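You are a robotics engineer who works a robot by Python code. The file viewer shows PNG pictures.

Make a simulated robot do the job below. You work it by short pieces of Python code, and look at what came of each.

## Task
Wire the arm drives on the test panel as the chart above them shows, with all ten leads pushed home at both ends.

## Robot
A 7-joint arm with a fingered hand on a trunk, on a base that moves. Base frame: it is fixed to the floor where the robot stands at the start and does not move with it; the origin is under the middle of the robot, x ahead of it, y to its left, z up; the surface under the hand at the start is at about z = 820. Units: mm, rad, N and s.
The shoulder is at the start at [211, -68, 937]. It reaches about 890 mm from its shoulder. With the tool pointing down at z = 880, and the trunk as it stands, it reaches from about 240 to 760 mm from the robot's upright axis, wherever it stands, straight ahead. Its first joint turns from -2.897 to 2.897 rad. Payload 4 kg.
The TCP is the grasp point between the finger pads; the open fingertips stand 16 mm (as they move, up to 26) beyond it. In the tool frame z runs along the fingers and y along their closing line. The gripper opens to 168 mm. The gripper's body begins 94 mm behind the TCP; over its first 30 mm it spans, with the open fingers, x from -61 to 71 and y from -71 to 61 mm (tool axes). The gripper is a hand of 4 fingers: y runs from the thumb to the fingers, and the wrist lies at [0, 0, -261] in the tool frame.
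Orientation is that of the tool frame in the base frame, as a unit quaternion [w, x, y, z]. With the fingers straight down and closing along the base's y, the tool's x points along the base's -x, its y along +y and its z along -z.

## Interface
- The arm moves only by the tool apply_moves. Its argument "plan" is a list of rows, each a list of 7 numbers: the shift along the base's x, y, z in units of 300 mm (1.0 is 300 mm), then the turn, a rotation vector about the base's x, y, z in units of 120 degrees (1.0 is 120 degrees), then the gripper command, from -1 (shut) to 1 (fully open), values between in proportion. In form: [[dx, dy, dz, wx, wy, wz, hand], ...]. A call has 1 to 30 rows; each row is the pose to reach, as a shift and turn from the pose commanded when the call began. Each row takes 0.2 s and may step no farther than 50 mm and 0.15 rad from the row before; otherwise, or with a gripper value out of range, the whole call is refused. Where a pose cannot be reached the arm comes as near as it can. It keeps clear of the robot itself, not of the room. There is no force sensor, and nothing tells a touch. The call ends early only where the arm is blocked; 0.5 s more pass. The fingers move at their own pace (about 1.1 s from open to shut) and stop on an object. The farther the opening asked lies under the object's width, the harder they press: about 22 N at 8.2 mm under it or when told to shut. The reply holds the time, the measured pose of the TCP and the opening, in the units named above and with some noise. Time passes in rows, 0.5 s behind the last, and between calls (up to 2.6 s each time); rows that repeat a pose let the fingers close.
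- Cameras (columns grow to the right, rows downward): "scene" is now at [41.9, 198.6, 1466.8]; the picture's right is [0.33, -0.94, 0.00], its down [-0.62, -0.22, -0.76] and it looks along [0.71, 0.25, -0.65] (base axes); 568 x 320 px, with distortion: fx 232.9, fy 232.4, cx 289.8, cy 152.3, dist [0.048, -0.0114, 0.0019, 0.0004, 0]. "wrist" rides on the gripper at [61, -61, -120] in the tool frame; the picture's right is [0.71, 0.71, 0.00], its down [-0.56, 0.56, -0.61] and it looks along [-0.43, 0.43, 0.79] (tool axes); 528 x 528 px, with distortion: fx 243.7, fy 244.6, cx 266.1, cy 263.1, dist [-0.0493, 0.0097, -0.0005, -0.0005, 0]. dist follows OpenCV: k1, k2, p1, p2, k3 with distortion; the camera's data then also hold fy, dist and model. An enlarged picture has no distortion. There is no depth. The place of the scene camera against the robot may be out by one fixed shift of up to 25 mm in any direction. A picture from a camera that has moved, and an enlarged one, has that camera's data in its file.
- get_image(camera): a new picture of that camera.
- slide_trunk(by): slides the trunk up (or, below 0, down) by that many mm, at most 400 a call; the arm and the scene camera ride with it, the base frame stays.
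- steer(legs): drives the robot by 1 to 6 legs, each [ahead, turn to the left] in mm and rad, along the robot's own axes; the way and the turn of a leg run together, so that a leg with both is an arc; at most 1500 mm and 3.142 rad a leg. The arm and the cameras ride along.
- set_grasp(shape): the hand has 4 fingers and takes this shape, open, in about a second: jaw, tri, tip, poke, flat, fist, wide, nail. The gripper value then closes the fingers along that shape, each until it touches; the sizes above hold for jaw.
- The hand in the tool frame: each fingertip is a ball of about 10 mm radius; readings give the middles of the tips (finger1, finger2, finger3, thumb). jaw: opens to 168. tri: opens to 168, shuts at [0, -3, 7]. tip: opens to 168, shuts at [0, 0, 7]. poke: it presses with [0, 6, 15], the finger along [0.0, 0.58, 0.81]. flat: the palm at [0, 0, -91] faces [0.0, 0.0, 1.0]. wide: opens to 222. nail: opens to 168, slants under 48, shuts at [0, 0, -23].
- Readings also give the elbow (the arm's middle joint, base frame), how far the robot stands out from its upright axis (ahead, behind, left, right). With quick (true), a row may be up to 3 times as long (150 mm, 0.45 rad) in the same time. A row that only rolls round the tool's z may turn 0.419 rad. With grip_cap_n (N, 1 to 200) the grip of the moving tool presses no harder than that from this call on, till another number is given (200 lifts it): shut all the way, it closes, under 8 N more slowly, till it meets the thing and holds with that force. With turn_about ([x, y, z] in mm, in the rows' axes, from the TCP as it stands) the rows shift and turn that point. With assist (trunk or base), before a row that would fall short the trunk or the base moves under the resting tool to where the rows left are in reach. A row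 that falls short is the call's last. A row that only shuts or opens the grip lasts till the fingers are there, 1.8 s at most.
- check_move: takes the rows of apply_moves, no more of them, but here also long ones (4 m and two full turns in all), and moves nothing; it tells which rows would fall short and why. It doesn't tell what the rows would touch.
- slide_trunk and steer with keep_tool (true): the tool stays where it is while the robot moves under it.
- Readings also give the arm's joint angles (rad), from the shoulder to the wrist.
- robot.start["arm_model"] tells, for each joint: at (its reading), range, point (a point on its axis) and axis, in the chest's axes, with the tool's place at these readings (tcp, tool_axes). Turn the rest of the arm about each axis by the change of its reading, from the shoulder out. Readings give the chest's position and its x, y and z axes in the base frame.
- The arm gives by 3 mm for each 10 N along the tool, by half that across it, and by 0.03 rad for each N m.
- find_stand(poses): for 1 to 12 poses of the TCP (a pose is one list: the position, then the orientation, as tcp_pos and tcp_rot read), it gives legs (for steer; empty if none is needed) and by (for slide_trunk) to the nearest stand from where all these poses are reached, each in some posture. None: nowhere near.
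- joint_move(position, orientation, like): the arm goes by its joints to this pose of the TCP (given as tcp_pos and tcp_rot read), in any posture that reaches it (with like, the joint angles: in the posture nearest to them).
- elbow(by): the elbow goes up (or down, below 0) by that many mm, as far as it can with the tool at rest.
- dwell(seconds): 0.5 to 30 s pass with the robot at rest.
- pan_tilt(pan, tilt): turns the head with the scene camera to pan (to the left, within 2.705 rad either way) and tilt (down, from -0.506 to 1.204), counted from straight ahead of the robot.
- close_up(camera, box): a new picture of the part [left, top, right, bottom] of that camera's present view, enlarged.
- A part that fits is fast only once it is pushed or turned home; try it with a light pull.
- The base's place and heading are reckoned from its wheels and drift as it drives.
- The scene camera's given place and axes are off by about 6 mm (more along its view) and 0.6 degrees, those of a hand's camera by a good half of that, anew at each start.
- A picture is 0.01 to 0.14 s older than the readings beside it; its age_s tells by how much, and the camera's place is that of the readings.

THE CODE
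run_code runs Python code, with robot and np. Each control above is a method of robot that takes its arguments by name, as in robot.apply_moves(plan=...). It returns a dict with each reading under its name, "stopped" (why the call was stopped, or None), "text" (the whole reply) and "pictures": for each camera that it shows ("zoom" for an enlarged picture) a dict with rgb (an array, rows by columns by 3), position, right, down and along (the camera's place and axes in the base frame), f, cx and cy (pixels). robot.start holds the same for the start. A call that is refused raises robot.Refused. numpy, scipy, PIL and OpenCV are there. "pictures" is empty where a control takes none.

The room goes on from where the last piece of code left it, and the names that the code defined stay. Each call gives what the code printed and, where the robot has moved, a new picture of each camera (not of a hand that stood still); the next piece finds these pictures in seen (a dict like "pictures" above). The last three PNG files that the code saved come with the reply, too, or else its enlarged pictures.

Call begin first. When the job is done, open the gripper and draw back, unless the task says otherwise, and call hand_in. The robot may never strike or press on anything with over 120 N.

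Request:
begin()

```text
The code runs in /workdir/runs/start0.
time: 0.0
tcp_pos: [494.7, 66.5, 986.7]
tcp_rot: [0.0, 0.0, 1.0, 0.0]
opening: 167.7
shape: jaw
fingertips: [[92.8, 0.0, 6.7], [-0.1, 92.5, 6.6], [-93.3, 0.1, 7.0], [1.0, -92.6, 7.1]]
joint angles: [0.422, -0.864, -0.037, 1.843, 0.0, 1.335, -1.127]
elbow: [235.7, -57.1, 1280.8]
trunk travel left (down, up): [-501.0, 89.0]
robot x, y, heading: [0.8, -1.8, 0.001]
stands out: [600.0, 255.0, 267.0, 267.0]
chest position: [0.5, -0.4, 1016.0]
chest axes: [[1.0, 0.0, 0.0], [0.0, 1.0, 0.0], [0.0, 0.0, 1.0]]
head pan, tilt: [0.337, 0.712]
at 0 s; pictures: scene, wrist
```

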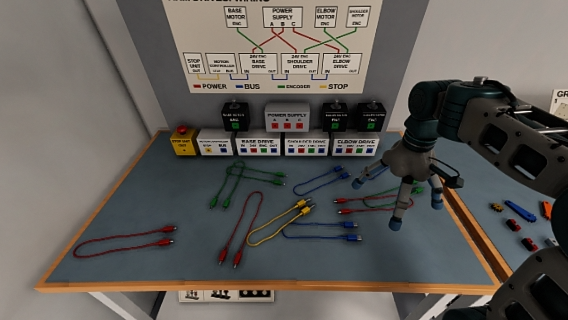

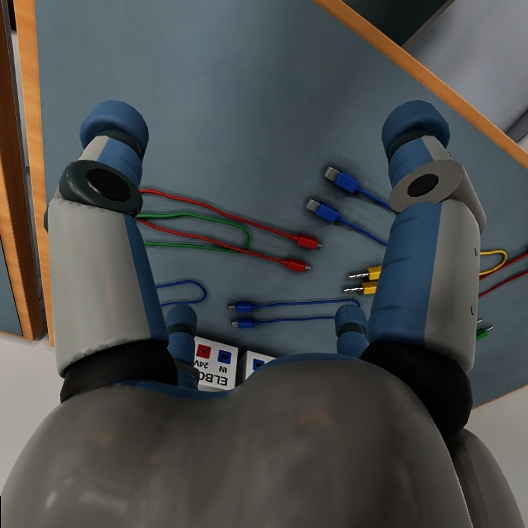

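```python
from PIL import Image
print(robot.start.keys())
print(robot.start['arm_model'])
for k,v in robot.start['pictures'].items():
    print(k,{a:b for a,b in v.items() if a!='rgb'})
def save(p,name):
    Image.fromarray(p['rgb'] if isinstance(p,dict) else p).save(name)
r=robot.close_up(camera='scene',box=[160,0,390,110]); save(r['pictures']['zoom'],'a.png'); print(r['text'], r['pictures']['zoom']['rgb'].shape)
r=robot.close_up(camera='scene',box=[165,90,395,170]); save(r['pictures']['zoom'],'b.png')
r=robot.close_up(camera='scene',box=[180,150,440,280]); save(r['pictures']['zoom'],'c.png')
```

```text
dict_keys(['stopped', 'text', 'time', 'tcp_pos', 'tcp_rot', 'opening', 'shape', 'fingertips', 'joint angles', 'elbow', 'trunk travel left (down, up)', 'robot x, y, heading', 'stands out', 'chest position', 'chest axes', 'head pan, tilt', 'pictures', 'arm_model'])
{'at': [0.42237, -0.86446, -0.03595, 1.84272, -0.00052, 1.335, -1.12836], 'range': [[-2.86234, 2.86234], [-2.35619, 2.35619], [-1.46608, 2.05949], [0.03491, 2.56563], [-1.46608, 1.46608], [-2.00713, 2.00713], [-3.00197, 3.00197]], 'point': [[60.0, 0.0, -159.7], [211.4, -68.1, -79.7], [211.4, -68.1, 0.1], [235.3, -56.8, 263.5], [428.8, 34.8, 249.0], [494.6, 66.0, 231.5], [494.6, 66.0, 161.5]], 'axis': [[0.0, 0.0, -1.0], [0.0, 0.0, -1.0], [-0.4279, 0.9038, 0.0], [-0.4279, 0.9038, 0.0], [-0.2112, -0.0999, -0.9723], [-0.4283, 0.9037, 0.0001], [-0.0001, 0.0001, -1.0]], 'slides': [False, False, False, False, False, False, False], 'tcp': [494.6, 66.0, -29.3], 'tool_axes': [[-1.0, -0.0001, 0.0001], [-0.0001, 1.0, 0.0001], [-0.0001, 0.0001, -1.0]]}
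scene {'position': array([  41.9,  198.6, 1466.8]), 'right': array([ 0.3299, -0.944 ,  0.    ]), 'down': array([-0.6167, -0.2155, -0.7571]), 'along': array([ 0.7147,  0.2497, -0.6533]), 'f': 232.9, 'cx': 289.8, 'cy': 152.3, 'fy': 232.4, 'dist': array([ 0.048 , -0.0114,  0.0019,  0.0004,  0.    ]), 'model': 'radial', 'age_s': 0.103}
wrist {'position': array([ 432.1,    5.2, 1108. ]), 'right': array([-0.707 ,  0.7073, -0.001 ]), 'down': array([0.5583, 0.559 , 0.6131]), 'along': array([ 0.4342,  0.4329, -0.79  ]), 'f': 243.7, 'cx': 266.1, 'cy': 263.1, 'fy': 244.6, 'dist': array([-0.0493,  0.0097, -0.0005, -0.0005,  0.    ]), 'model': 'radial', 'age_s': 0.091}
2.50 times; it has an f, cx and cy of its own (319, 568, 3)
at 0 s; pictures: a.png, b.png, c.png
```

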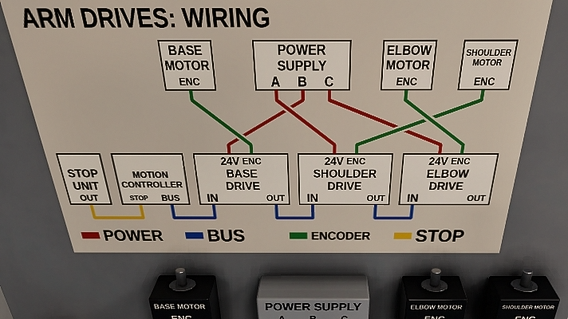

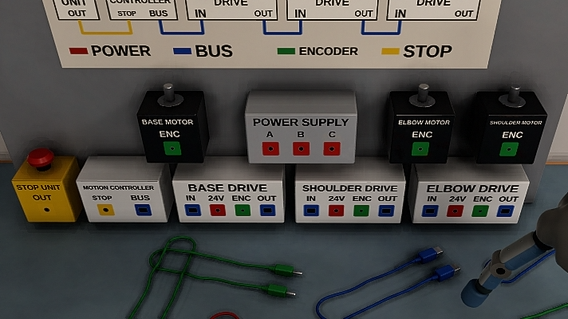

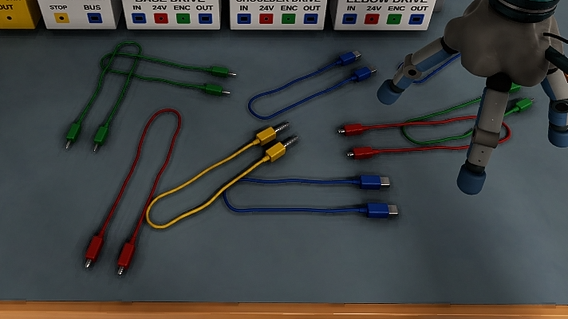

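```python
r=robot.close_up(camera='scene',box=[215,5,375,95]); save(r['pictures']['zoom'],'a.png'); print(r['text'], r['pictures']['zoom']['rgb'].shape)
r=robot.close_up(camera='scene',box=[170,110,270,166]); save(r['pictures']['zoom'],'b.png')
r=robot.close_up(camera='scene',box=[280,110,380,166]); save(r['pictures']['zoom'],'c.png')
```

```text
3.58 times; it has an f, cx and cy of its own (319, 568, 3)
at 0 s; pictures: a.png, b.png, c.png
```

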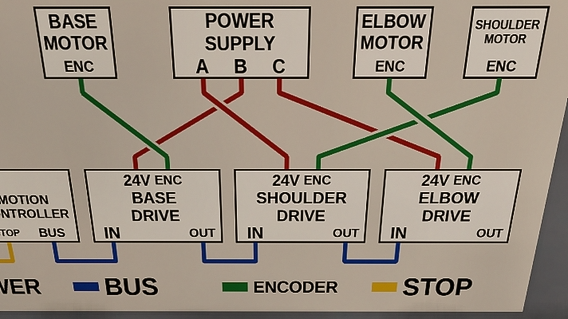

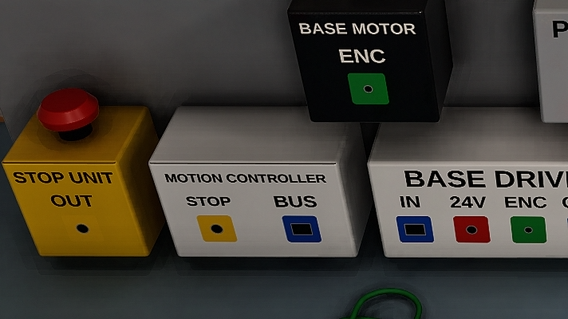

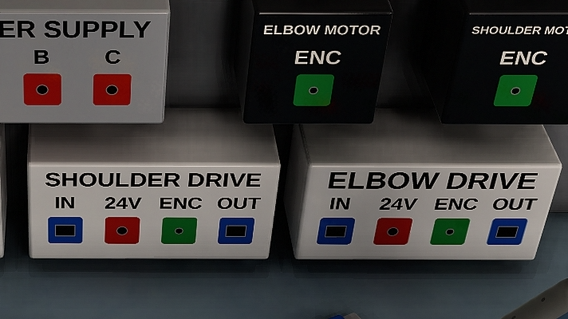

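```python
r=robot.close_up(camera='wrist',box=[280,150,400,270]); save(r['pictures']['zoom'],'a.png'); print(r['text'], r['pictures']['zoom']['rgb'].shape)
r=robot.close_up(camera='wrist',box=[270,220,390,340]); save(r['pictures']['zoom'],'b.png')
r=robot.close_up(camera='wrist',box=[180,280,300,400]); save(r['pictures']['zoom'],'c.png')
```

```text
4.28 times; it has an f, cx and cy of its own (528, 528, 3)
at 0 s; pictures: a.png, b.png, c.png
```

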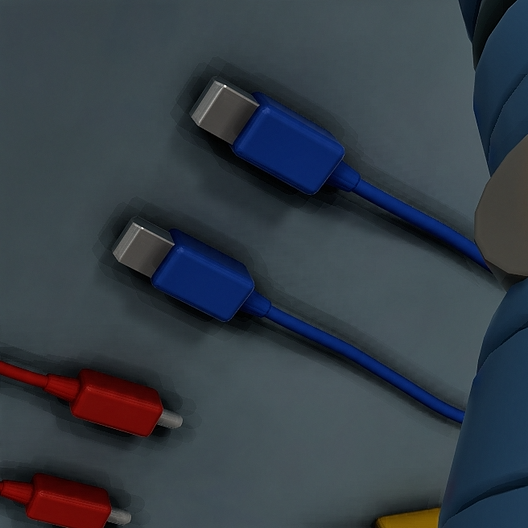

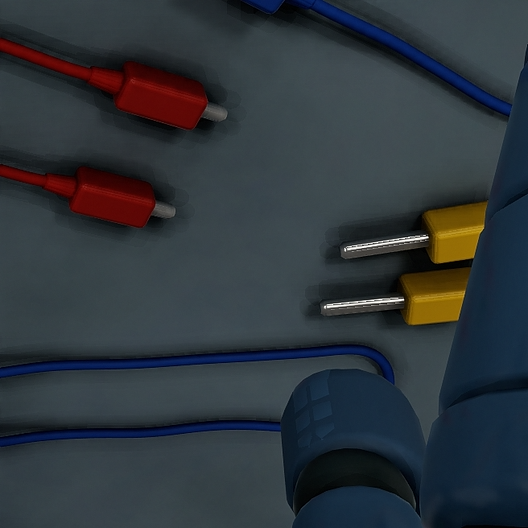

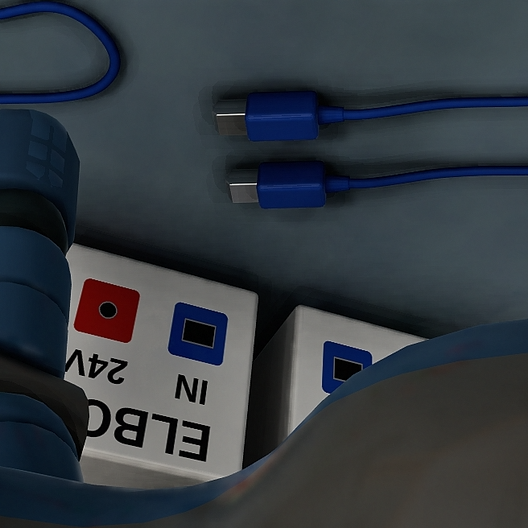

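```python
import cv2
from scipy.spatial.transform import Rotation as Rot
np.set_printoptions(precision=2,suppress=True,linewidth=160)
def Kof(p):
    return np.array([[p['f'],0,p['cx']],[0,p.get('fy',p['f']),p['cy']],[0,0,1.]])
def Rof(p):
    return np.array([p['right'],p['down'],p['along']],float).T
def ray(p,uv):
    uv=np.array(uv,float).reshape(-1,1,2)
    d=np.array(p['dist'],float) if p.get('dist') is not None else None
    n=cv2.undistortPointsIter(uv,Kof(p),d,None,None,(3,50,1e-9)).reshape(-1,2)
    v=np.c_[n,np.ones(len(n))]@Rof(p).T
    v/=np.linalg.norm(v,axis=1)[:,None]
    return v
def hit(p,uv,z=820,n=(0,0,1),p0=None):
    v=ray(p,uv); n=np.array(n,float); o=np.array(p['position'],float)
    if p0 is None: p0=np.array([0,0,z],float)
    t=((np.array(p0)-o)@n)/(v@n)
    return (o+v*t[:,None]).squeeze()
def proj(p,X):
    X=np.array(X,float).reshape(-1,3)
    c=(X-np.array(p['position']))@Rof(p)
    d=np.array(p['dist'],float) if p.get('dist') is not None else None
    uv,_=cv2.projectPoints(c.reshape(-1,1,3),np.zeros(3),np.zeros(3),Kof(p),d)
    return uv.reshape(-1,2).squeeze()
def tri(obs):
    A=np.zeros((3,3));b=np.zeros(3)
    for p,uv in obs:
        v=ray(p,uv)[0];M=np.eye(3)-np.outer(v,v);A+=M;b+=M@np.array(p['position'])
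    X=np.linalg.solve(A,b)
    return X,[round(float(np.linalg.norm(np.cross(X-np.array(p['position']),ray(p,uv)[0]))),2) for p,uv in obs]
S0=robot.start['pictures']['scene'];W0=robot.start['pictures']['wrist']
print(r['pictures']['zoom'].keys())
print(hit(S0,[[36,290],[497,292],[157,131],[403,131],[172,155],[376,157]]))
z=r['pictures']['zoom']
print(tri([(S0,[280+334/5.68,110+231/5.68]),(z,[198,334])]))
print(tri([(S0,[280+392/5.68,110+231/5.68]),(z,[107,309])]))
print(tri([(S0,[280+236/5.68,110+231/5.68]),(z,[347,372])]))
```

```text
dict_keys(['position', 'right', 'down', 'along', 'f', 'cx', 'cy', 'age_s', 'rgb'])
[[  55.8   864.46  820.  ]
 [ 422.95 -205.7   820.  ]
 [ 689.62 1084.59  820.  ]
 [1070.78   -5.59  820.  ]
 [ 572.54  902.17  820.  ]
 [ 839.12  100.27  820.  ]]
(array([788.93, 248.89, 852.75]), [0.04, 0.04])
(array([803.41, 210.06, 851.7 ]), [0.33, 0.33])
(array([762.61, 314.38, 855.1 ]), [0.32, 0.32])
at 0 s; pictures: none, as the robot has not moved
```

```python
def hold(g,n=1,**kw):
    return robot.apply_moves(plan=[[0,0,0,0,0,0,g]]*n,**kw)
for sh in ['tri','nail','tip']:
    r=robot.set_grasp(shape=sh); print(sh,r['opening'],r['fingertips'])
    for g in [-0.5,-0.8,-1]:
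        r=hold(g); print(g,r['opening'],r['fingertips'])
    if sh!='tip':
        save(robot.close_up(camera='scene',box=[330,110,490,250])['pictures']['zoom'],sh+'.png')
r=hold(-0.8)
save(robot.close_up(camera='scene',box=[330,110,490,250])['pictures']['zoom'],'tip.png')
print(r['text'])
```

```text
tri 167.7 [[92.8, 0.0, 6.7], [-0.1, 92.5, 6.6], [-93.3, 0.1, 7.0], [1.0, -92.6, 7.1]]
-0.5 40.9 [[26.5, 0.2, 4.6], [0.3, 25.9, 5.0], [-25.6, 0.8, 5.5], [0.5, -27.3, 6.2]]
-0.8 17.5 [[18.2, 0.6, 6.3], [0.1, 17.7, 6.2], [-17.7, -1.0, 6.4], [-0.3, -17.6, 5.8]]
-1 0.0 [[9.4, -0.8, 8.1], [-0.5, 8.6, 7.6], [-9.1, 0.2, 8.6], [0.1, -8.6, 7.6]]
nail 166.7 [[113.5, 0.8, -3.4], [1.0, 86.3, 8.7], [-113.8, -0.3, -4.0], [0.1, -85.8, 10.6]]
-0.5 42.5 [[123.7, -0.4, -12.7], [0.4, 31.4, -23.2], [-123.1, -0.4, -12.3], [0.4, -29.8, -22.2]]
-0.8 16.4 [[121.4, 0.6, -10.7], [0.1, 16.3, -25.2], [-122.5, 0.7, -10.3], [-0.1, -17.1, -23.3]]
-1 0.2 [[121.4, 0.6, -10.7], [-0.2, 7.3, -23.5], [-122.5, 0.7, -10.3], [-0.4, -5.7, -23.8]]
tip 166.3 [[123.1, 0.3, -12.3], [0.8, 89.5, 8.3], [-123.3, 0.6, -12.1], [-0.9, -86.9, 8.7]]
-0.5 41.7 [[124.0, -0.6, -11.7], [-0.1, 27.4, 6.2], [-123.9, -0.1, -10.9], [0.2, -30.0, 5.4]]
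-0.8 18.5 [[124.0, -0.6, -11.7], [0.2, 14.7, 4.9], [-123.9, -0.1, -10.9], [0.4, -17.3, 6.3]]
-1 0.0 [[117.8, 0.4, -7.0], [-0.2, 7.3, 6.0], [-118.9, 0.6, -7.1], [-0.4, -5.3, 6.7]]
time: 19.1
tcp_pos: [494.7, 66.5, 986.7]
tcp_rot: [0.0, 0.0, 1.0, 0.0]
opening: 17.2
shape: tip
fingertips: [[123.6, 0.1, -12.5], [-0.5, 18.3, 7.1], [-124.5, -0.1, -12.4], [0.6, -18.5, 6.1]]
joint angles: [0.422, -0.864, -0.037, 1.843, 0.0, 1.335, -1.127]
elbow: [235.7, -57.1, 1280.8]
joints allow a turn about the tool's z of: [4.538, -1.92]
trunk travel left (down, up): [-501.0, 89.0]
robot x, y, heading: [0.8, -1.8, 0.001]
stands out: [632.0, 255.0, 267.0, 267.0]
chest position: [0.5, -0.4, 1016.0]
chest axes: [[1.0, 0.0, 0.0], [0.0, 1.0, 0.0], [0.0, 0.0, 1.0]]
head pan, tilt: [0.337, 0.712]
at 19 s; pictures: scene, wrist, tri.png, nail.png, tip.png
```

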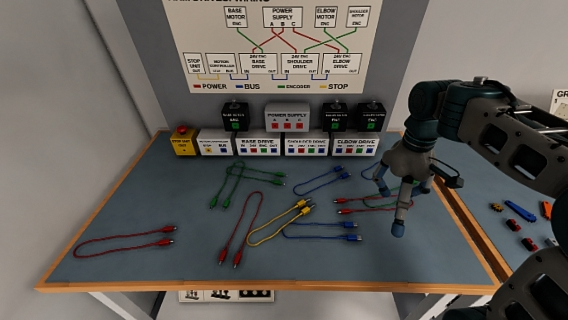

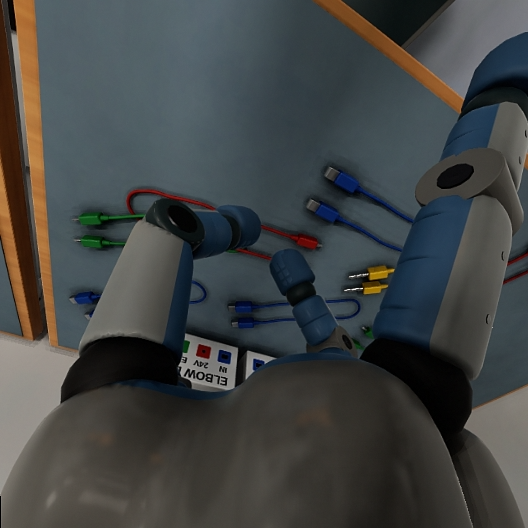

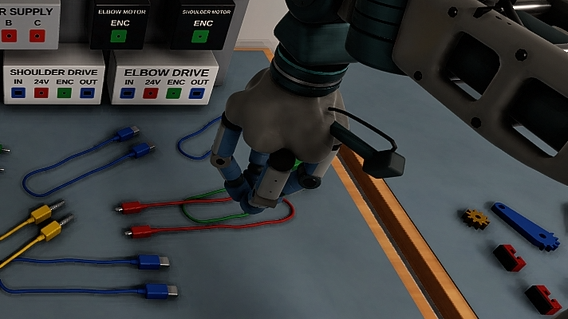

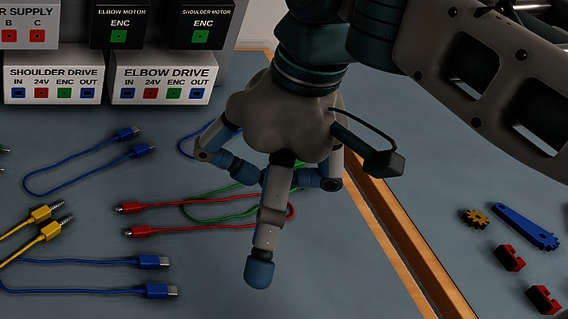

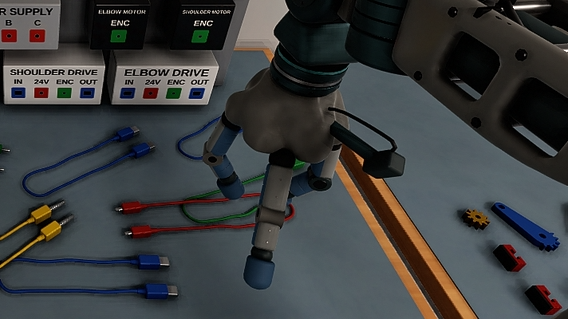

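```python
for sh in ['poke','flat','fist','wide','jaw']:
    r=robot.set_grasp(shape=sh); print(sh,r['opening'],r['fingertips'])
    for g in [0,-0.6,-0.8,-1]:
        r=hold(g); print(g,r['opening'],r['fingertips'])
r=hold(-0.7)
r=robot.pan_tilt(pan=0.33,tilt=1.2); save(r['pictures']['scene'],'a.png'); Sd=r['pictures']['scene']
r=robot.pan_tilt(pan=1.3,tilt=1.0); save(r['pictures']['scene'],'b.png')
r=robot.pan_tilt(pan=0.33,tilt=0.3); save(r['pictures']['scene'],'c.png')
r=robot.pan_tilt(pan=0.337,tilt=0.712)
```

```text
poke 0.1 [[20.0, 0.2, -22.4], [0.3, 20.9, -24.8], [-20.0, -0.6, -22.5], [-0.2, 2.0, 6.6]]
0 0.1 [[21.2, 0.2, -26.2], [0.2, 21.0, -26.0], [-20.7, 0.4, -26.1], [0.4, -0.1, 8.0]]
-0.6 0.1 [[21.2, 0.2, -26.2], [0.2, 21.0, -26.0], [-20.7, 0.4, -26.1], [0.4, -0.1, 8.0]]
-0.8 0.1 [[21.2, 0.2, -26.2], [0.2, 21.0, -26.0], [-20.7, 0.4, -26.1], [0.4, -0.1, 8.0]]
-1 0.1 [[21.2, 0.2, -26.2], [0.2, 21.0, -26.0], [-20.7, 0.4, -26.1], [0.4, -0.1, 8.0]]
flat 160.4 [[25.6, -0.1, 17.4], [0.4, 32.3, 18.4], [-25.2, 0.6, 17.0], [0.2, 21.3, -2.3]]
0 160.4 [[24.8, 0.5, 16.5], [0.1, 34.6, 18.0], [-25.1, -0.1, 17.1], [0.1, 22.8, -2.1]]
-0.6 160.4 [[24.8, 0.5, 16.5], [0.0, 34.4, 18.2], [-25.1, -0.1, 17.1], [0.1, 22.8, -2.1]]
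-0.8 160.4 [[24.8, 0.5, 16.5], [0.0, 34.4, 18.2], [-25.1, -0.1, 17.1], [0.1, 22.8, -2.1]]
-1 160.4 [[24.8, 0.5, 16.5], [0.0, 34.4, 18.2], [-25.1, -0.1, 17.1], [0.1, 22.8, -2.1]]
fist 0.1 [[6.2, 0.2, 8.7], [-0.6, 16.5, 11.7], [-6.1, -0.5, 7.7], [0.0, 11.1, -5.0]]
0 0.1 [[6.0, 0.7, 3.1], [0.0, 15.7, 9.2], [-5.6, -0.1, 4.1], [0.2, 11.0, -7.7]]
-0.6 0.1 [[6.0, 0.7, 3.1], [0.0, 15.7, 9.2], [-5.6, -0.1, 4.1], [0.2, 11.0, -7.7]]
-0.8 0.1 [[6.0, 0.7, 3.1], [0.0, 15.7, 9.2], [-5.6, -0.1, 4.1], [0.2, 11.0, -7.7]]
-1 0.1 [[6.0, 0.7, 3.1], [0.0, 15.7, 9.2], [-5.6, -0.1, 4.1], [0.2, 11.0, -7.7]]
wide 194.1 [[99.5, 0.2, 3.4], [0.3, 93.4, 5.5], [-89.5, 0.5, 8.3], [0.1, -111.9, -3.9]]
0 106.6 [[64.0, 0.3, 7.4], [-0.2, 61.6, 6.6], [-62.8, -0.2, 7.3], [0.0, -62.3, 7.0]]
-0.6 44.5 [[30.6, 0.4, 5.5], [0.5, 28.8, 5.7], [-29.9, -0.2, 4.9], [-0.2, -30.9, 5.2]]
-0.8 23.7 [[17.2, 0.4, 4.9], [-0.5, 16.8, 4.1], [-16.1, -0.2, 4.6], [-0.5, -17.7, 5.0]]
-1 0.0 [[10.1, -0.3, 8.2], [0.2, 10.0, 6.8], [-10.4, 0.4, 7.5], [1.0, -8.7, 7.0]]
jaw 166.4 [[84.8, 0.1, 10.1], [0.2, 84.9, 10.1], [-84.6, 0.7, 9.9], [-0.4, -89.9, 8.2]]
0 83.9 [[50.7, 0.7, 7.3], [0.9, 51.2, 7.4], [-50.3, 1.2, 5.9], [0.2, -52.3, 7.5]]
-0.6 33.1 [[26.4, 0.0, 6.9], [0.6, 25.4, 7.7], [-27.4, 0.2, 6.1], [-0.3, -25.6, 6.9]]
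-0.8 16.7 [[17.2, -0.1, 6.0], [-0.1, 17.5, 6.4], [-18.2, 0.6, 6.0], [-0.3, -17.3, 7.3]]
-1 0.0 [[11.5, 0.2, 7.9], [0.1, 8.5, 7.4], [-11.0, -0.5, 6.8], [-0.3, -8.2, 6.8]]
Traceback (most recent call last):
  File "code6", line 6, in <module>
    r=robot.pan_tilt(pan=0.33,tilt=1.2); save(r['pictures']['scene'],'a.png'); Sd=r['pictures']['scene']
                                              ~~~~~~~~~~~~~^^^^^^^^^
KeyError: 'scene'
at 93 s; pictures: scene, wrist
```

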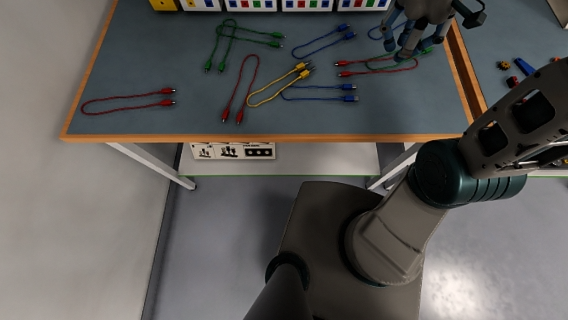

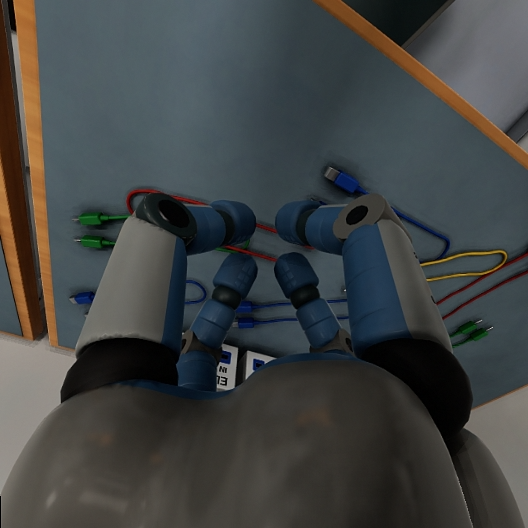

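```python
def img(cam): return robot.get_image(camera=cam)['pictures'][cam]
def zoom(cam,box): return robot.close_up(camera=cam,box=[float(x) for x in box])['pictures']['zoom']
Sd=img('scene')
r=robot.pan_tilt(pan=1.5,tilt=1.0); save(img('scene'),'b.png')
r=robot.pan_tilt(pan=0.33,tilt=0.3); save(img('scene'),'c.png')
r=robot.pan_tilt(pan=0.337,tilt=0.712)
print(Sd['position'])
print(hit(Sd,[[192,188],[371,187]],z=0), hit(Sd,[[62,138],[478,138]],z=820))
print(hit(Sd,[[304,181],[385,195]],z=300))
```

```text
[   3.7  184.8 1423.3]
[[ 112.53  856.32    0.  ]
 [ 473.69 -182.84    0.  ]] [[  64.44  869.66  820.  ]
 [ 436.54 -219.37  820.  ]]
[[ 296.95  210.97  300.  ]
 [ 358.07 -175.64  300.  ]]
at 97 s; pictures: scene, wrist, b.png, c.png
```

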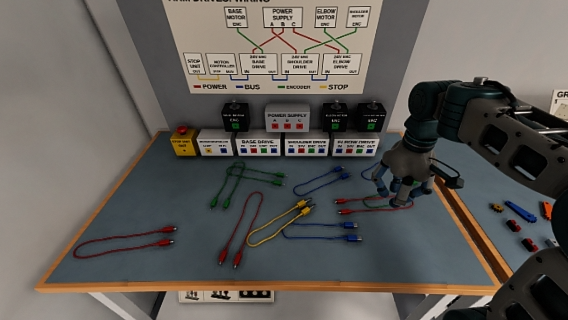

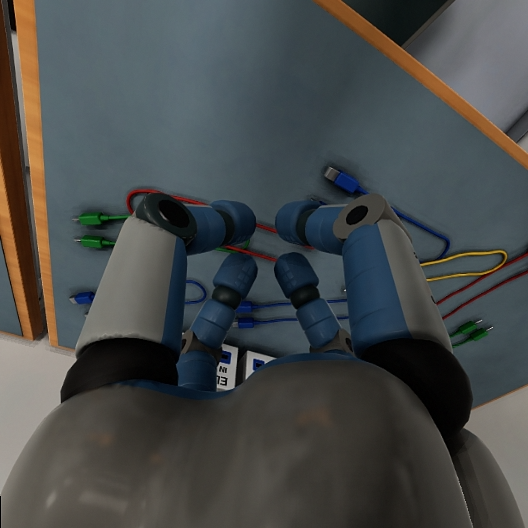

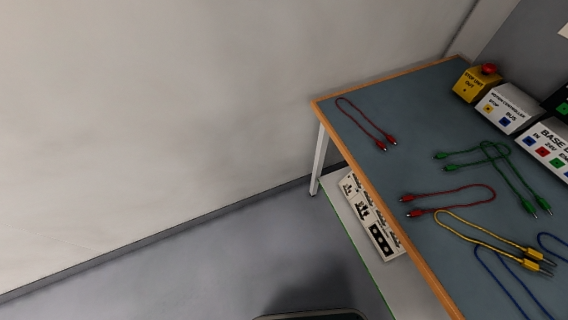

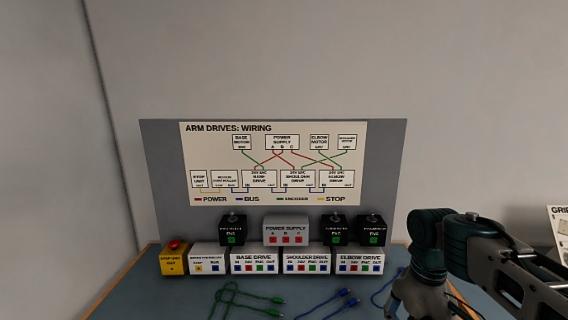

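```python
PHI=0.33
def Rz(a): return Rot.from_rotvec([0,0,a]).as_matrix()
def P2B(u,v,z): return Rz(PHI)@np.array([u,v,z],float)
def B2P(X): return np.array(X,float)@Rz(PHI)
def q2R(q): return Rot.from_quat([q[1],q[2],q[3],q[0]]).as_matrix()
def R2q(R):
    q=Rot.from_matrix(R).as_quat(); return [float(q[3]),float(q[0]),float(q[1]),float(q[2])]
class St: pass
C=St()
def sync(r):
    C.p=np.array(r['tcp_pos'],float); C.R=q2R(r['tcp_rot']); C.last=r
sync(r); C.g=-0.7
def ori(psi,tilt=0,roll=0):
    # psi: heading (panel frame, deg) ; tilt: fingers lean toward heading ; roll: about tool z. roll 0: camera behind
    a=PHI+np.radians(psi); t=np.radians(tilt)
    h=np.array([np.cos(a),np.sin(a),0]);Z=np.array([0,0,1.])
    z=np.sin(t)*h-np.cos(t)*Z; d=np.cos(t)*h+np.sin(t)*Z; l=np.cross(d,z)
    x=(l-d)/np.sqrt(2); y=(l+d)/np.sqrt(2)
    return np.array([x,y,z]).T@Rz(np.radians(roll))
print(ori(45-np.degrees(PHI)), np.linalg.det(ori(0)))
def rows_for(way,step=40,astep=0.13):
    rows=[];p0,R0=C.p,C.R;pp,Rp,gp=p0,R0,C.g
    for w in way:
        p,R,g=w
        p=pp if p is None else np.array(p,float); R=Rp if R is None else R; g=gp if g is None else g
        rv=Rot.from_matrix(R@Rp.T).as_rotvec()
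        n=int(max(1,np.ceil(np.linalg.norm(p-pp)/step),np.ceil(np.linalg.norm(rv)/astep)))
        for i in range(1,n+1):
            rows.append((pp+(p-pp)*i/n,Rot.from_rotvec(rv*i/n).as_matrix()@Rp,g))
        pp,Rp,gp=p,R,g
    return rows
def enc(rows):
    return [[float(x) for x in list((p-C.p)/300)+list(Rot.from_matrix(R@C.R.T).as_rotvec()/np.radians(120))+[g]] for p,R,g in rows]
def path(way,step=40,astep=0.13,quiet=False,**kw):
    rows=rows_for(way,step,astep)
    while rows:
        ch=rows[:22];rows=rows[22:]
        r=robot.apply_moves(plan=enc(ch),**kw)
        C.p,C.R,C.g=ch[-1];C.last=r
        e=np.array(r['tcp_pos'])-C.p; ea=np.degrees(np.linalg.norm(Rot.from_matrix(q2R(r['tcp_rot'])@C.R.T).as_rotvec()))
        if r['stopped']:
            print('STOPPED',r['stopped'],B2P(e),ea); print(r['text']); sync(r); raise RuntimeError('stopped')
    if not quiet: print('at',B2P(r['tcp_pos']),'err',B2P(e),round(ea,2),'open',r['opening'])
    return r
def go(p=None,R=None,g=None,**kw): return path([(p,R,g)],**kw)
def chk(way):
    rows=rows_for(way,400,1.0); return robot.check_move(plan=enc(rows))['text']
print(B2P(C.p))
print(chk([(P2B(600,0,980),ori(0,10),1)]))
```

```text
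[[-1.  0.  0.]
 [ 0.  1.  0.]
 [ 0.  0. -1.]] 1.0
[489.56 -97.39 986.7 ]
every row is in reach
fingertips at the last pose, as now bent (base frame): [[549.0, 204.0, 971.0], [578.0, 214.0, 977.0], [588.0, 185.0, 977.0], [559.0, 175.0, 972.0]]
at 97 s; pictures: scene, wrist
```

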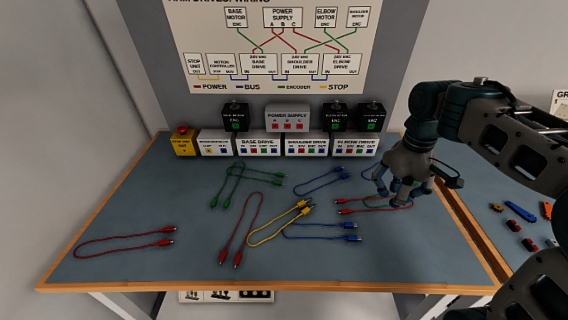

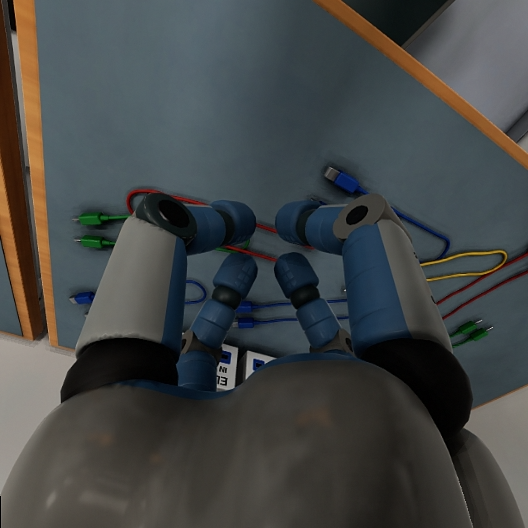

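```python
V=[]
go(P2B(600,-60,960),ori(0,10),1); robot.dwell(seconds=0.5); V.append(img('wrist')); save(V[-1],'a.png')
go(P2B(660,60,900),ori(0,25),1); robot.dwell(seconds=0.5); V.append(img('wrist')); save(V[-1],'b.png')
print(C.last['text'])
```

```text
at [597.8  -59.74 960.9 ] err [-2.2   0.26  0.9 ] 0.2 open 166.8
at [658.97  59.9  901.6 ] err [-1.03 -0.1   1.6 ] 0.3 open 167.2
time: 100.4
tcp_pos: [604.0, 270.2, 901.6]
tcp_rot: [0.185, 0.222, 0.951, 0.113]
opening: 167.2
shape: jaw
fingertips: [[93.2, -0.1, 6.4], [-0.7, 92.7, 7.2], [-92.6, 0.1, 6.0], [-0.5, -94.4, 7.1]]
joint angles: [0.091, -0.876, 0.293, 1.831, 0.23, 0.609, -0.501]
elbow: [304.4, 63.8, 1256.7]
joints allow a turn about the tool's z of: [3.491, -2.443]
trunk travel left (down, up): [-501.0, 89.0]
robot x, y, heading: [0.8, -1.8, 0.001]
stands out: [701.0, 255.0, 368.0, 267.0]
chest position: [0.5, -0.6, 1016.0]
chest axes: [[1.0, 0.0, 0.0], [0.0, 1.0, 0.0002], [0.0, -0.0002, 1.0]]
head pan, tilt: [0.337, 0.71]
at 101 s; pictures: scene, wrist, a.png, b.png
```

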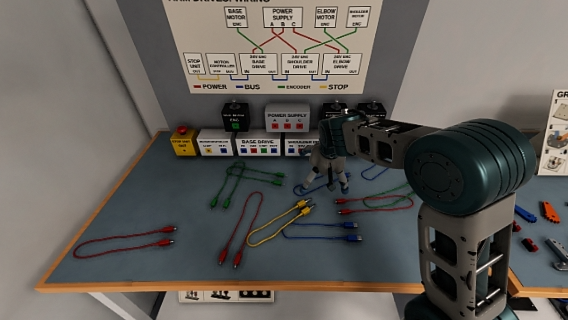

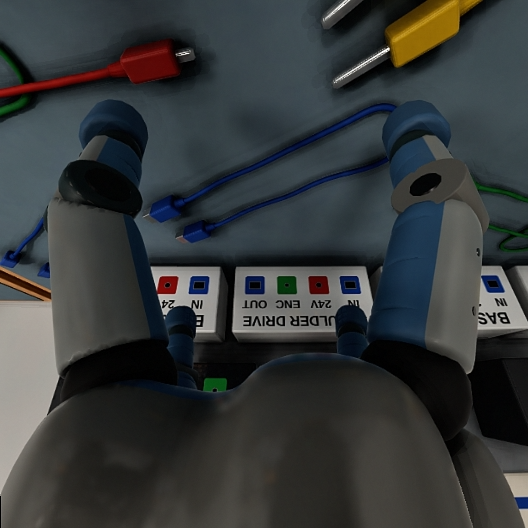

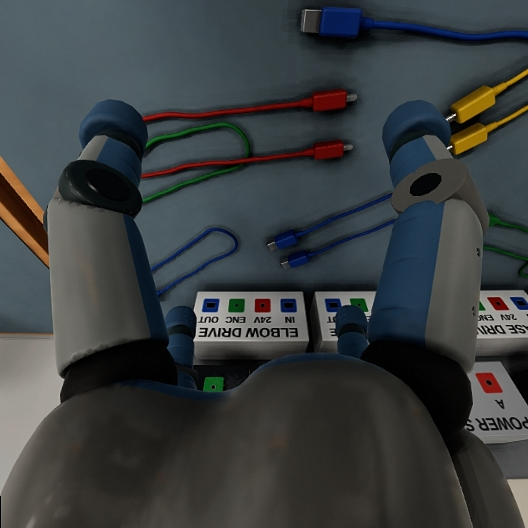

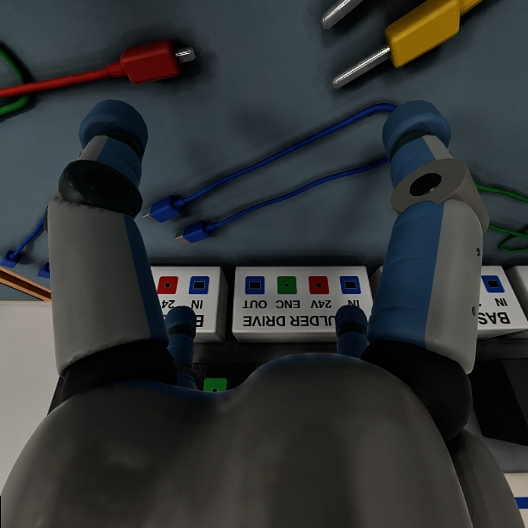

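```python
def T(obs,name=''):
    X,e=tri(obs); print(name,B2P(X),e); return X
a,b=V
T([(a,[302,292]),(b,[221,267])],'elbow BL')
T([(a,[307,340]),(b,[222,327])],'elbow TL')
T([(a,[289,305]),(b,[200,285])],'elbow IN')
T([(a,[263,305]),(b,[168,285])],'elbow 24')
T([(a,[334,305]),(b,[255,285])],'sh OUT')
T([(a,[315,292]),(b,[235,267])],'sh BR')
T([(a,[322,340]),(b,[233,328])],'sh TR')
T([(a,[489,382]),(S0,[299.5,125.5])],'PS C')
T([(a,[213,385]),(S0,[371,125.5])],'sh mot')
T([(b,[215,387]),(S0,[335,125.5])],'el mot')
T([(a,[329,101]),(b,[150,60])],'red plug')
T([(a,[285,241]),(b,[165,210])],'blue plug')
z=zoom('wrist',[220,240,380,400]); save(z['rgb'][::-1,::-1],'a.png')
z=zoom('wrist',[90,10,210,130]); save(z['rgb'][::-1,::-1],'b.png')
z=zoom('scene',[295,120,375,210]); save(z,'c.png')
```

```text
elbow BL [819.45  -1.19 832.35] [0.8, 0.8]
elbow TL [840.79   2.26 905.94] [1.54, 1.54]
elbow IN [814.67 -24.59 860.05] [0.69, 0.69]
elbow 24 [813.31 -64.81 860.85] [0.61, 0.61]
sh OUT [813.77  45.   860.49] [0.4, 0.4]
sh BR [813.75  18.57 835.73] [0.17, 0.17]
sh TR [823.06  19.8  912.49] [0.27, 0.27]
PS C [ 746.69  151.55 1010.7 ] [16.93, 16.93]
sh mot [ 840.81 -129.34  967.57] [2.32, 2.32]
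el mot [826.26   7.06 975.95] [3.78, 3.78]
red plug [568.83  -2.02 829.53] [19.42, 19.42]
blue plug [709.4  -35.78 828.08] [0.34, 0.34]
at 101 s; pictures: a.png, b.png, c.png
```

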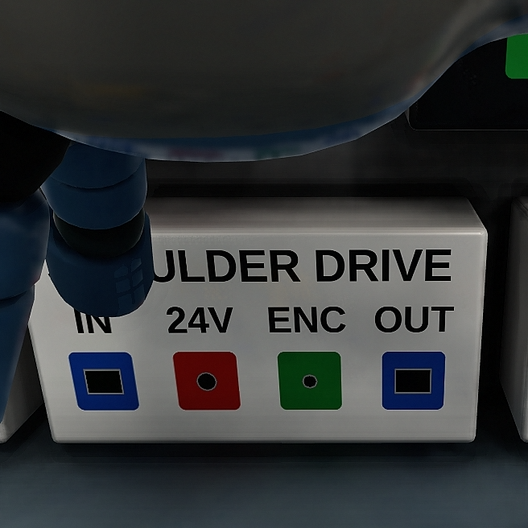

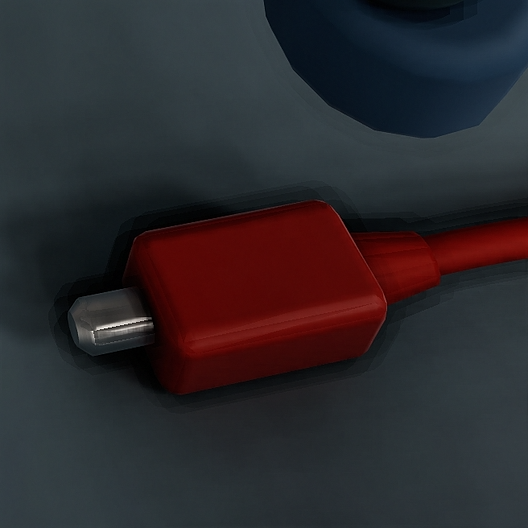

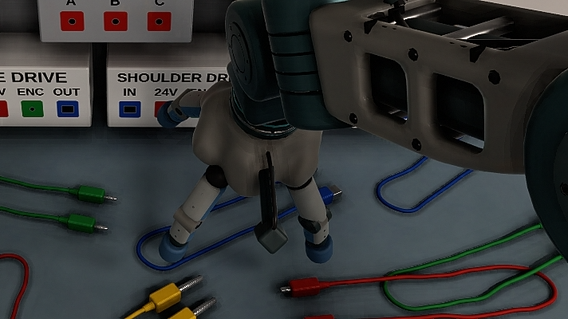

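```python
go(P2B(520,60,1020),ori(0,10),-0.75)
Rs=ori(90,60,-45-90)
print(Rs.T@Rz(PHI))
for roll in [-135,-45,45,135]:
    print(roll,chk([(P2B(500,200,1020),ori(90,75,roll),-0.75)]))
```

```text
at [ 520.67   59.49 1020.1 ] err [ 0.67 -0.51  0.1 ] 0.37 open 75.2
[[ 1.   -0.   -0.  ]
 [-0.   -0.5  -0.87]
 [ 0.    0.87 -0.5 ]]
-135 would fall short: row 2, 3 (row 2: joint 5, 6 at its end (1 is at the shoulder); short by 44.0 mm and 0.82 rad; another posture of the arm reaches the last pose; with assist the robot looks for a place from which the rows are in reach)
fingertips at the last pose, as now bent (base frame): [[447.0, 371.0, 1019.0], [410.0, 347.0, 977.0], [368.0, 344.0, 1019.0], [403.0, 367.0, 1057.0]]
-45 every row is in reach
fingertips at the last pose, as now bent (base frame): [[409.0, 348.0, 984.0], [370.0, 345.0, 1019.0], [403.0, 366.0, 1053.0], [437.0, 368.0, 1019.0]]
45 every row is in reach
fingertips at the last pose, as now bent (base frame): [[377.0, 347.0, 1019.0], [403.0, 365.0, 1050.0], [433.0, 367.0, 1019.0], [408.0, 351.0, 994.0]]
135 every row is in reach
fingertips at the last pose, as now bent (base frame): [[404.0, 363.0, 1043.0], [430.0, 365.0, 1019.0], [408.0, 351.0, 997.0], [384.0, 349.0, 1020.0]]
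at 103 s; pictures: scene, wrist
```

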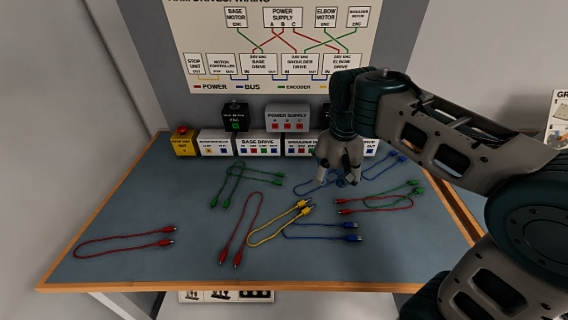

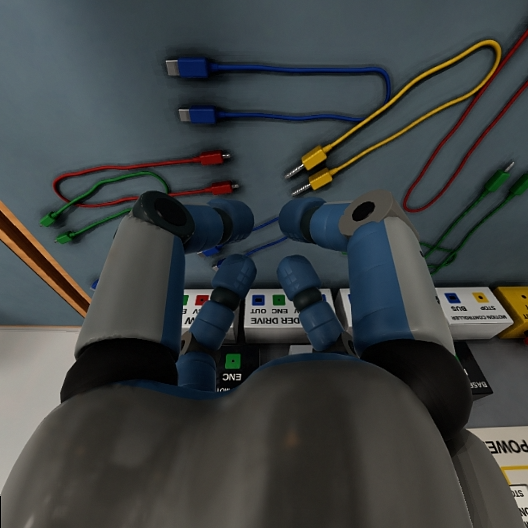

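```python
print(chk([(P2B(480,200,1080),ori(90,85,0),-0.75)]))
go(P2B(480,200,1080),ori(90,85,0),-0.75); robot.dwell(seconds=0.5)
S=img('scene')
def zoom_at(cam,p,X,half,asp=None):
    c=proj(p,X); 
    if cam=='scene': return zoom(cam,[c[0]-half*568/320,c[1]-half,c[0]+half*568/320,c[1]+half])
    return zoom(cam,[c[0]-half,c[1]-half,c[0]+half,c[1]+half])
z1=zoom_at('scene',S,C.p-60*C.R[:,2],45); 
print((C.p-S['position'])@C.R)
def draw_grid(z,ax):
    im=z['rgb'].copy(); im=cv2.resize(im,None,fx=2,fy=2,interpolation=cv2.INTER_CUBIC)
    im=np.clip(im.astype(float)*1.5,0,255).astype(np.uint8)
    for a in range(-80,81,20):
        for b in range(-140,21,20):
            uv=proj(z,C.p+C.R@(np.array(ax)*a+np.array([0,0,b])))*2+0.5
            cv2.circle(im,(int(uv[0]),int(uv[1])),2,(255,255,0) if a and b else (255,0,0),-1)
    return im
vd=(C.p-S['position'])@C.R; ax=np.array([vd[1],-vd[0],0]);ax/=np.linalg.norm(ax); print(ax)
save(draw_grid(z1,ax),'a.png')
```

```text
every row is in reach
fingertips at the last pose, as now bent (base frame): [[372.0, 344.0, 1064.0], [371.0, 347.0, 1097.0], [402.0, 358.0, 1097.0], [402.0, 355.0, 1065.0]]
at [ 479.83  199.79 1081.4 ] err [-0.17 -0.21  1.4 ] 0.4 open 20.5
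[   5.03 -536.6    59.24]
[-1.   -0.01  0.  ]
at 107 s; pictures: scene, wrist, a.png
```

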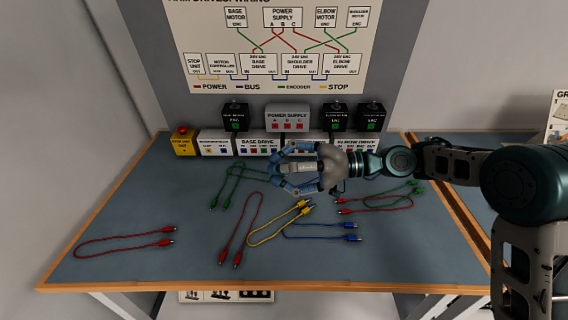

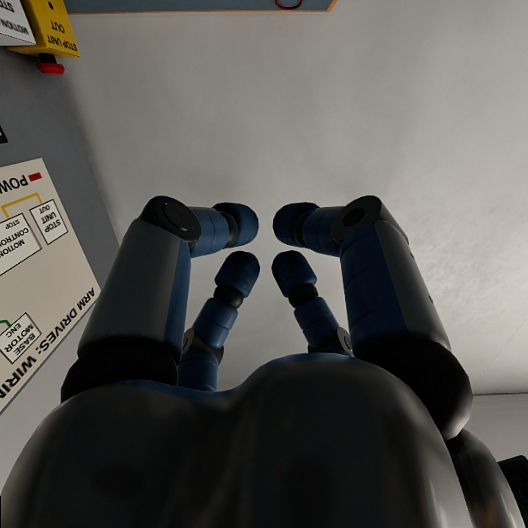

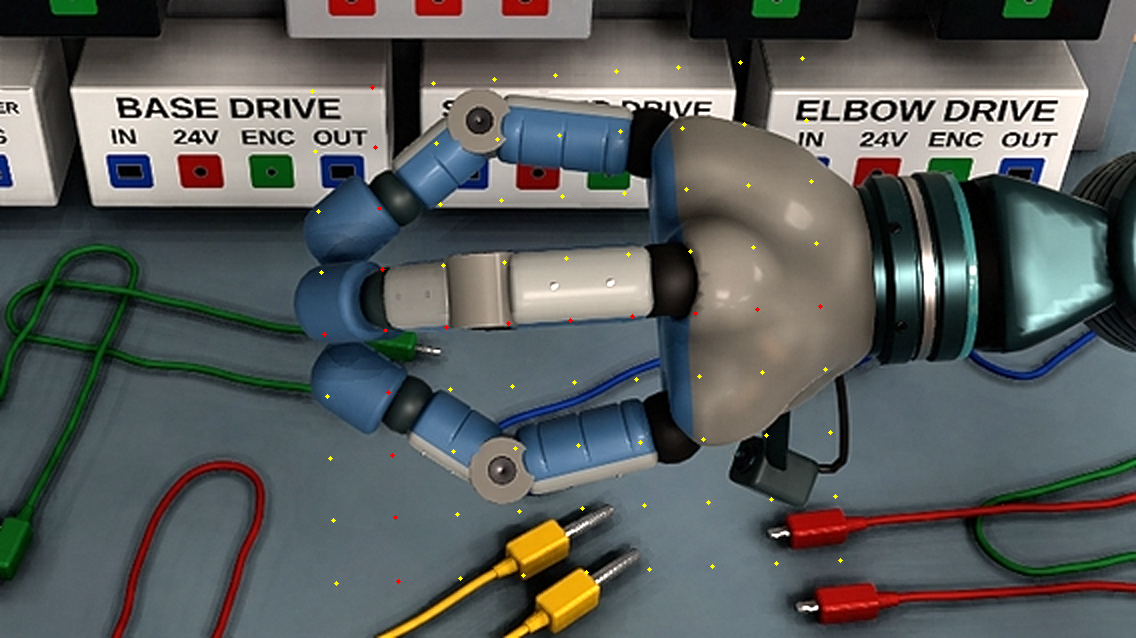

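```python
go(P2B(480,0,1050),ori(0,10),1)
robot.pan_tilt(pan=2.7,tilt=0.9); save(img('scene'),'a.png')
robot.pan_tilt(pan=-2.7,tilt=0.8); save(img('scene'),'b.png')
r=robot.pan_tilt(pan=0.337,tilt=0.712); print(r['text'])
```

```text
at [ 478.35    1.05 1051.7 ] err [-1.65  1.05  1.7 ] 0.26 open 167.8
time: 121.5
tcp_pos: [452.6, 155.7, 1051.4]
tcp_rot: [0.075, 0.225, 0.97, 0.048]
opening: 167.8
shape: jaw
fingertips: [[93.2, -0.7, 7.3], [-0.3, 94.3, 6.4], [-92.4, 0.5, 6.5], [-0.1, -93.3, 7.3]]
joint angles: [0.248, -1.141, -0.209, 1.812, 0.476, 1.367, -0.695]
elbow: [211.0, -56.1, 1280.1]
trunk travel left (down, up): [-501.0, 89.0]
robot x, y, heading: [0.8, -1.8, 0.001]
stands out: [553.0, 255.0, 267.0, 267.0]
chest position: [0.5, -0.3, 1015.8]
chest axes: [[1.0, 0.0, 0.0], [0.0, 1.0, -0.0001], [0.0, 0.0001, 1.0]]
head pan, tilt: [0.335, 0.712]
at 121 s; pictures: scene, wrist, a.png, b.png
```

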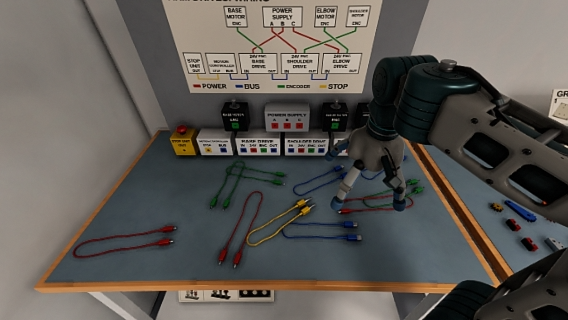

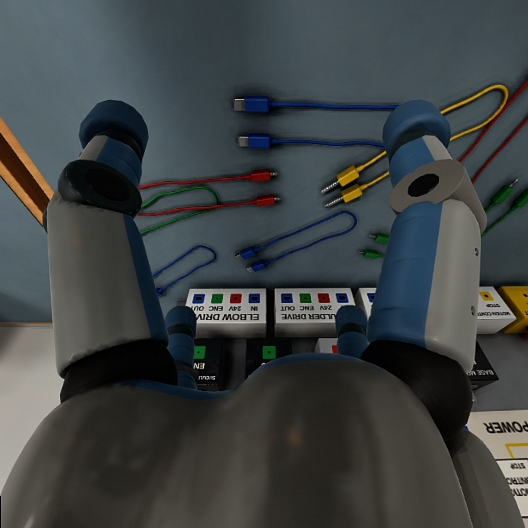

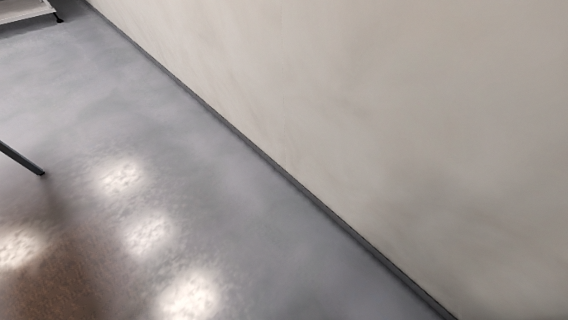

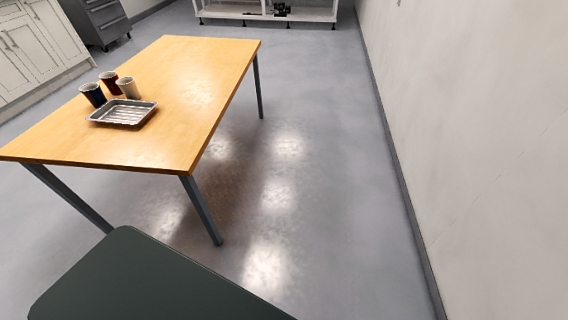

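```python
robot.pan_tilt(pan=-2.7,tilt=0.8); Sb=img('scene')
r=robot.pan_tilt(pan=0.337,tilt=0.712)
print(B2P(hit(Sb,[[219,244],[262,118],[437,319],[370,70]],z=0)))
print(B2P(hit(Sb,[[190,172],[0,157]],z=740)))
print(B2P(Sb['position']))
```

```text
[[ -669.11  -347.18     0.  ]
 [-1969.19  -332.72     0.  ]
 [ -432.86   871.7      0.  ]
 [-3137.77   880.76     0.  ]]
[[ -647.88  -294.74   740.  ]
 [ -644.99 -1080.3    740.  ]]
[-105.39  162.31 1457.5 ]
at 128 s; pictures: scene, wrist
```

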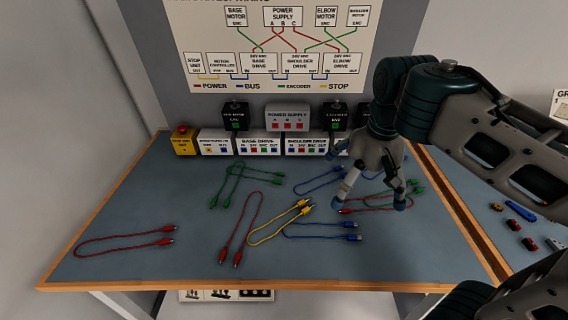

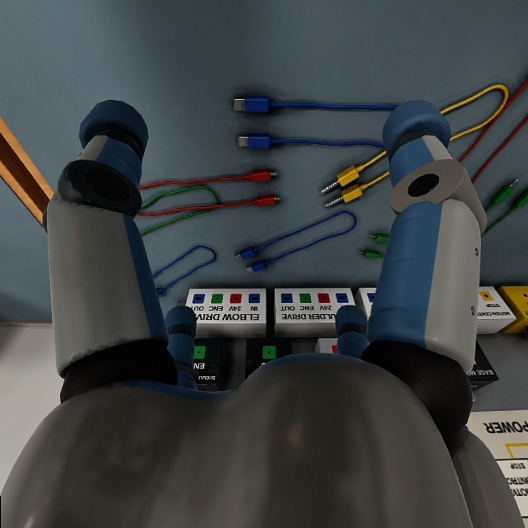

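```python
r=robot.steer(legs=[[-320,0],[0,PHI+0.493],[287,0],[0,-0.493],[65,0]]); print(r['text']); sync(r)
r=robot.pan_tilt(pan=0.0,tilt=0.75)
print(B2P([r['robot x, y, heading'][0],r['robot x, y, heading'][1],0]))
```

```text
time: 135.5
tcp_pos: [318.2, 512.2, 1051.1]
tcp_rot: [0.064, 0.074, 0.994, 0.057]
opening: 167.8
shape: jaw
fingertips: [[93.2, -0.7, 7.3], [-0.3, 94.3, 6.4], [-92.4, 0.5, 6.5], [-0.1, -93.3, 7.3]]
joint angles: [0.246, -1.136, -0.204, 1.806, 0.476, 1.372, -0.698]
elbow: [150.6, 236.6, 1281.1]
trunk travel left (down, up): [-501.0, 89.0]
robot x, y, heading: [-68.5, 221.7, 0.303]
stands out: [554.0, 261.0, 267.0, 267.0]
chest position: [-65.6, 226.4, 1017.1]
chest axes: [[0.9527, 0.3038, -0.0006], [-0.3038, 0.9527, -0.0001], [0.0005, 0.0002, 1.0]]
head pan, tilt: [0.337, 0.712]
[  6.81 231.9    0.  ]
at 137 s; pictures: scene, wrist
```

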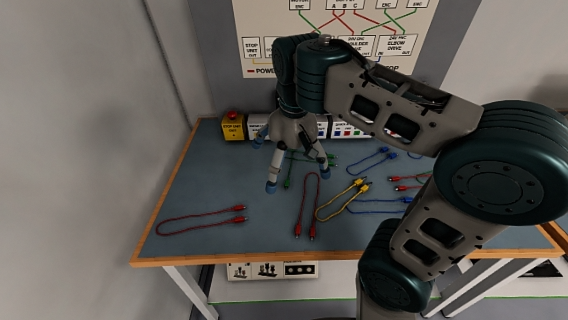

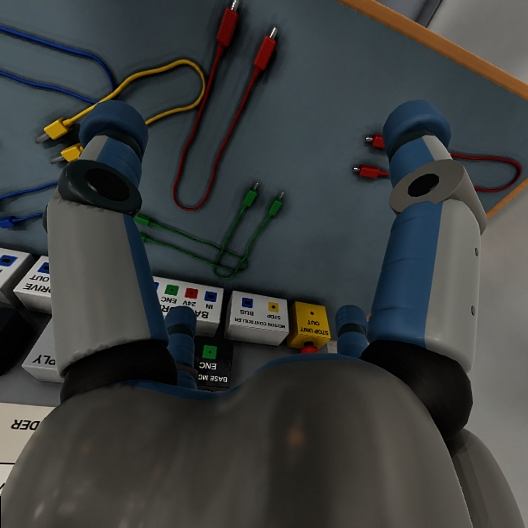

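```python
nU=P2B(1,0,0)
def hitU(p,uv,u): return hit(p,uv,n=nU,p0=P2B(u,0,0))
names=['STOP','MCstop','MCbus','Bin','B24','Benc','Bout','Sin','S24','Senc','Sout','Ein','E24','Eenc','Eout','BM','PA','PB','PC','EM','SM']
px=[[170+82/5.68,110+229/5.68],[170+217/5.68,110+229/5.68],[170+301/5.68,110+229/5.68],[170+415/5.68,110+229/5.68],[170+471/5.68,110+229/5.68],[170+528/5.68,110+229/5.68],[165+266/2.47,110+229/5.68]]
px+=[[280+x/5.68,110+231/5.68] for x in [65,121,179,236,334,392,449,507]]
px+=[[170+368/5.68,110+89/5.68],[165+270/2.47,110+89/5.68],[280+42/5.68,110+89/5.68],[280+112/5.68,110+89/5.68],[280+313/5.68,110+90/5.68],[280+515/5.68,110+91/5.68]]
Q=B2P(hitU(S0,px,820))
for n,q in zip(names,Q): print(n,q)
W=seen['wrist']
print(B2P(hitU(W,[[313,326],[273,307],[248,303],[211,297],[191,294],[171,291],[209,352]],815)))
```

```text
STOP [820.   601.23 857.65]
MCstop [820.   506.79 858.  ]
MCbus [820.   447.67 858.24]
Bin [820.   367.08 858.59]
B24 [820.   327.39 858.77]
Benc [820.   286.95 858.96]
Bout [820.   247.69 859.15]
Sin [820.   172.05 857.67]
S24 [820.   132.28 857.88]
Senc [820.    91.15 858.11]
Sout [820.    50.81 858.34]
Ein [820.   -18.3  858.76]
E24 [820.   -59.03 859.01]
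Eenc [820.   -98.89 859.27]
Eout [ 820.   -139.29  859.53]
BM [820.   381.86 978.15]
PA [820.   235.94 978.94]
PB [820.   187.59 979.15]
PC [820.   142.07 979.33]
EM [820.    11.76 978.96]
SM [ 820.   -118.03  978.44]
[[815.   604.67 890.82]
 [815.   508.93 858.29]
 [815.   450.38 859.02]
 [815.   368.67 860.06]
 [815.   326.77 861.29]
 [815.   286.24 862.55]
 [815.   382.24 978.38]]
at 137 s; pictures: none, as the robot has not moved
```

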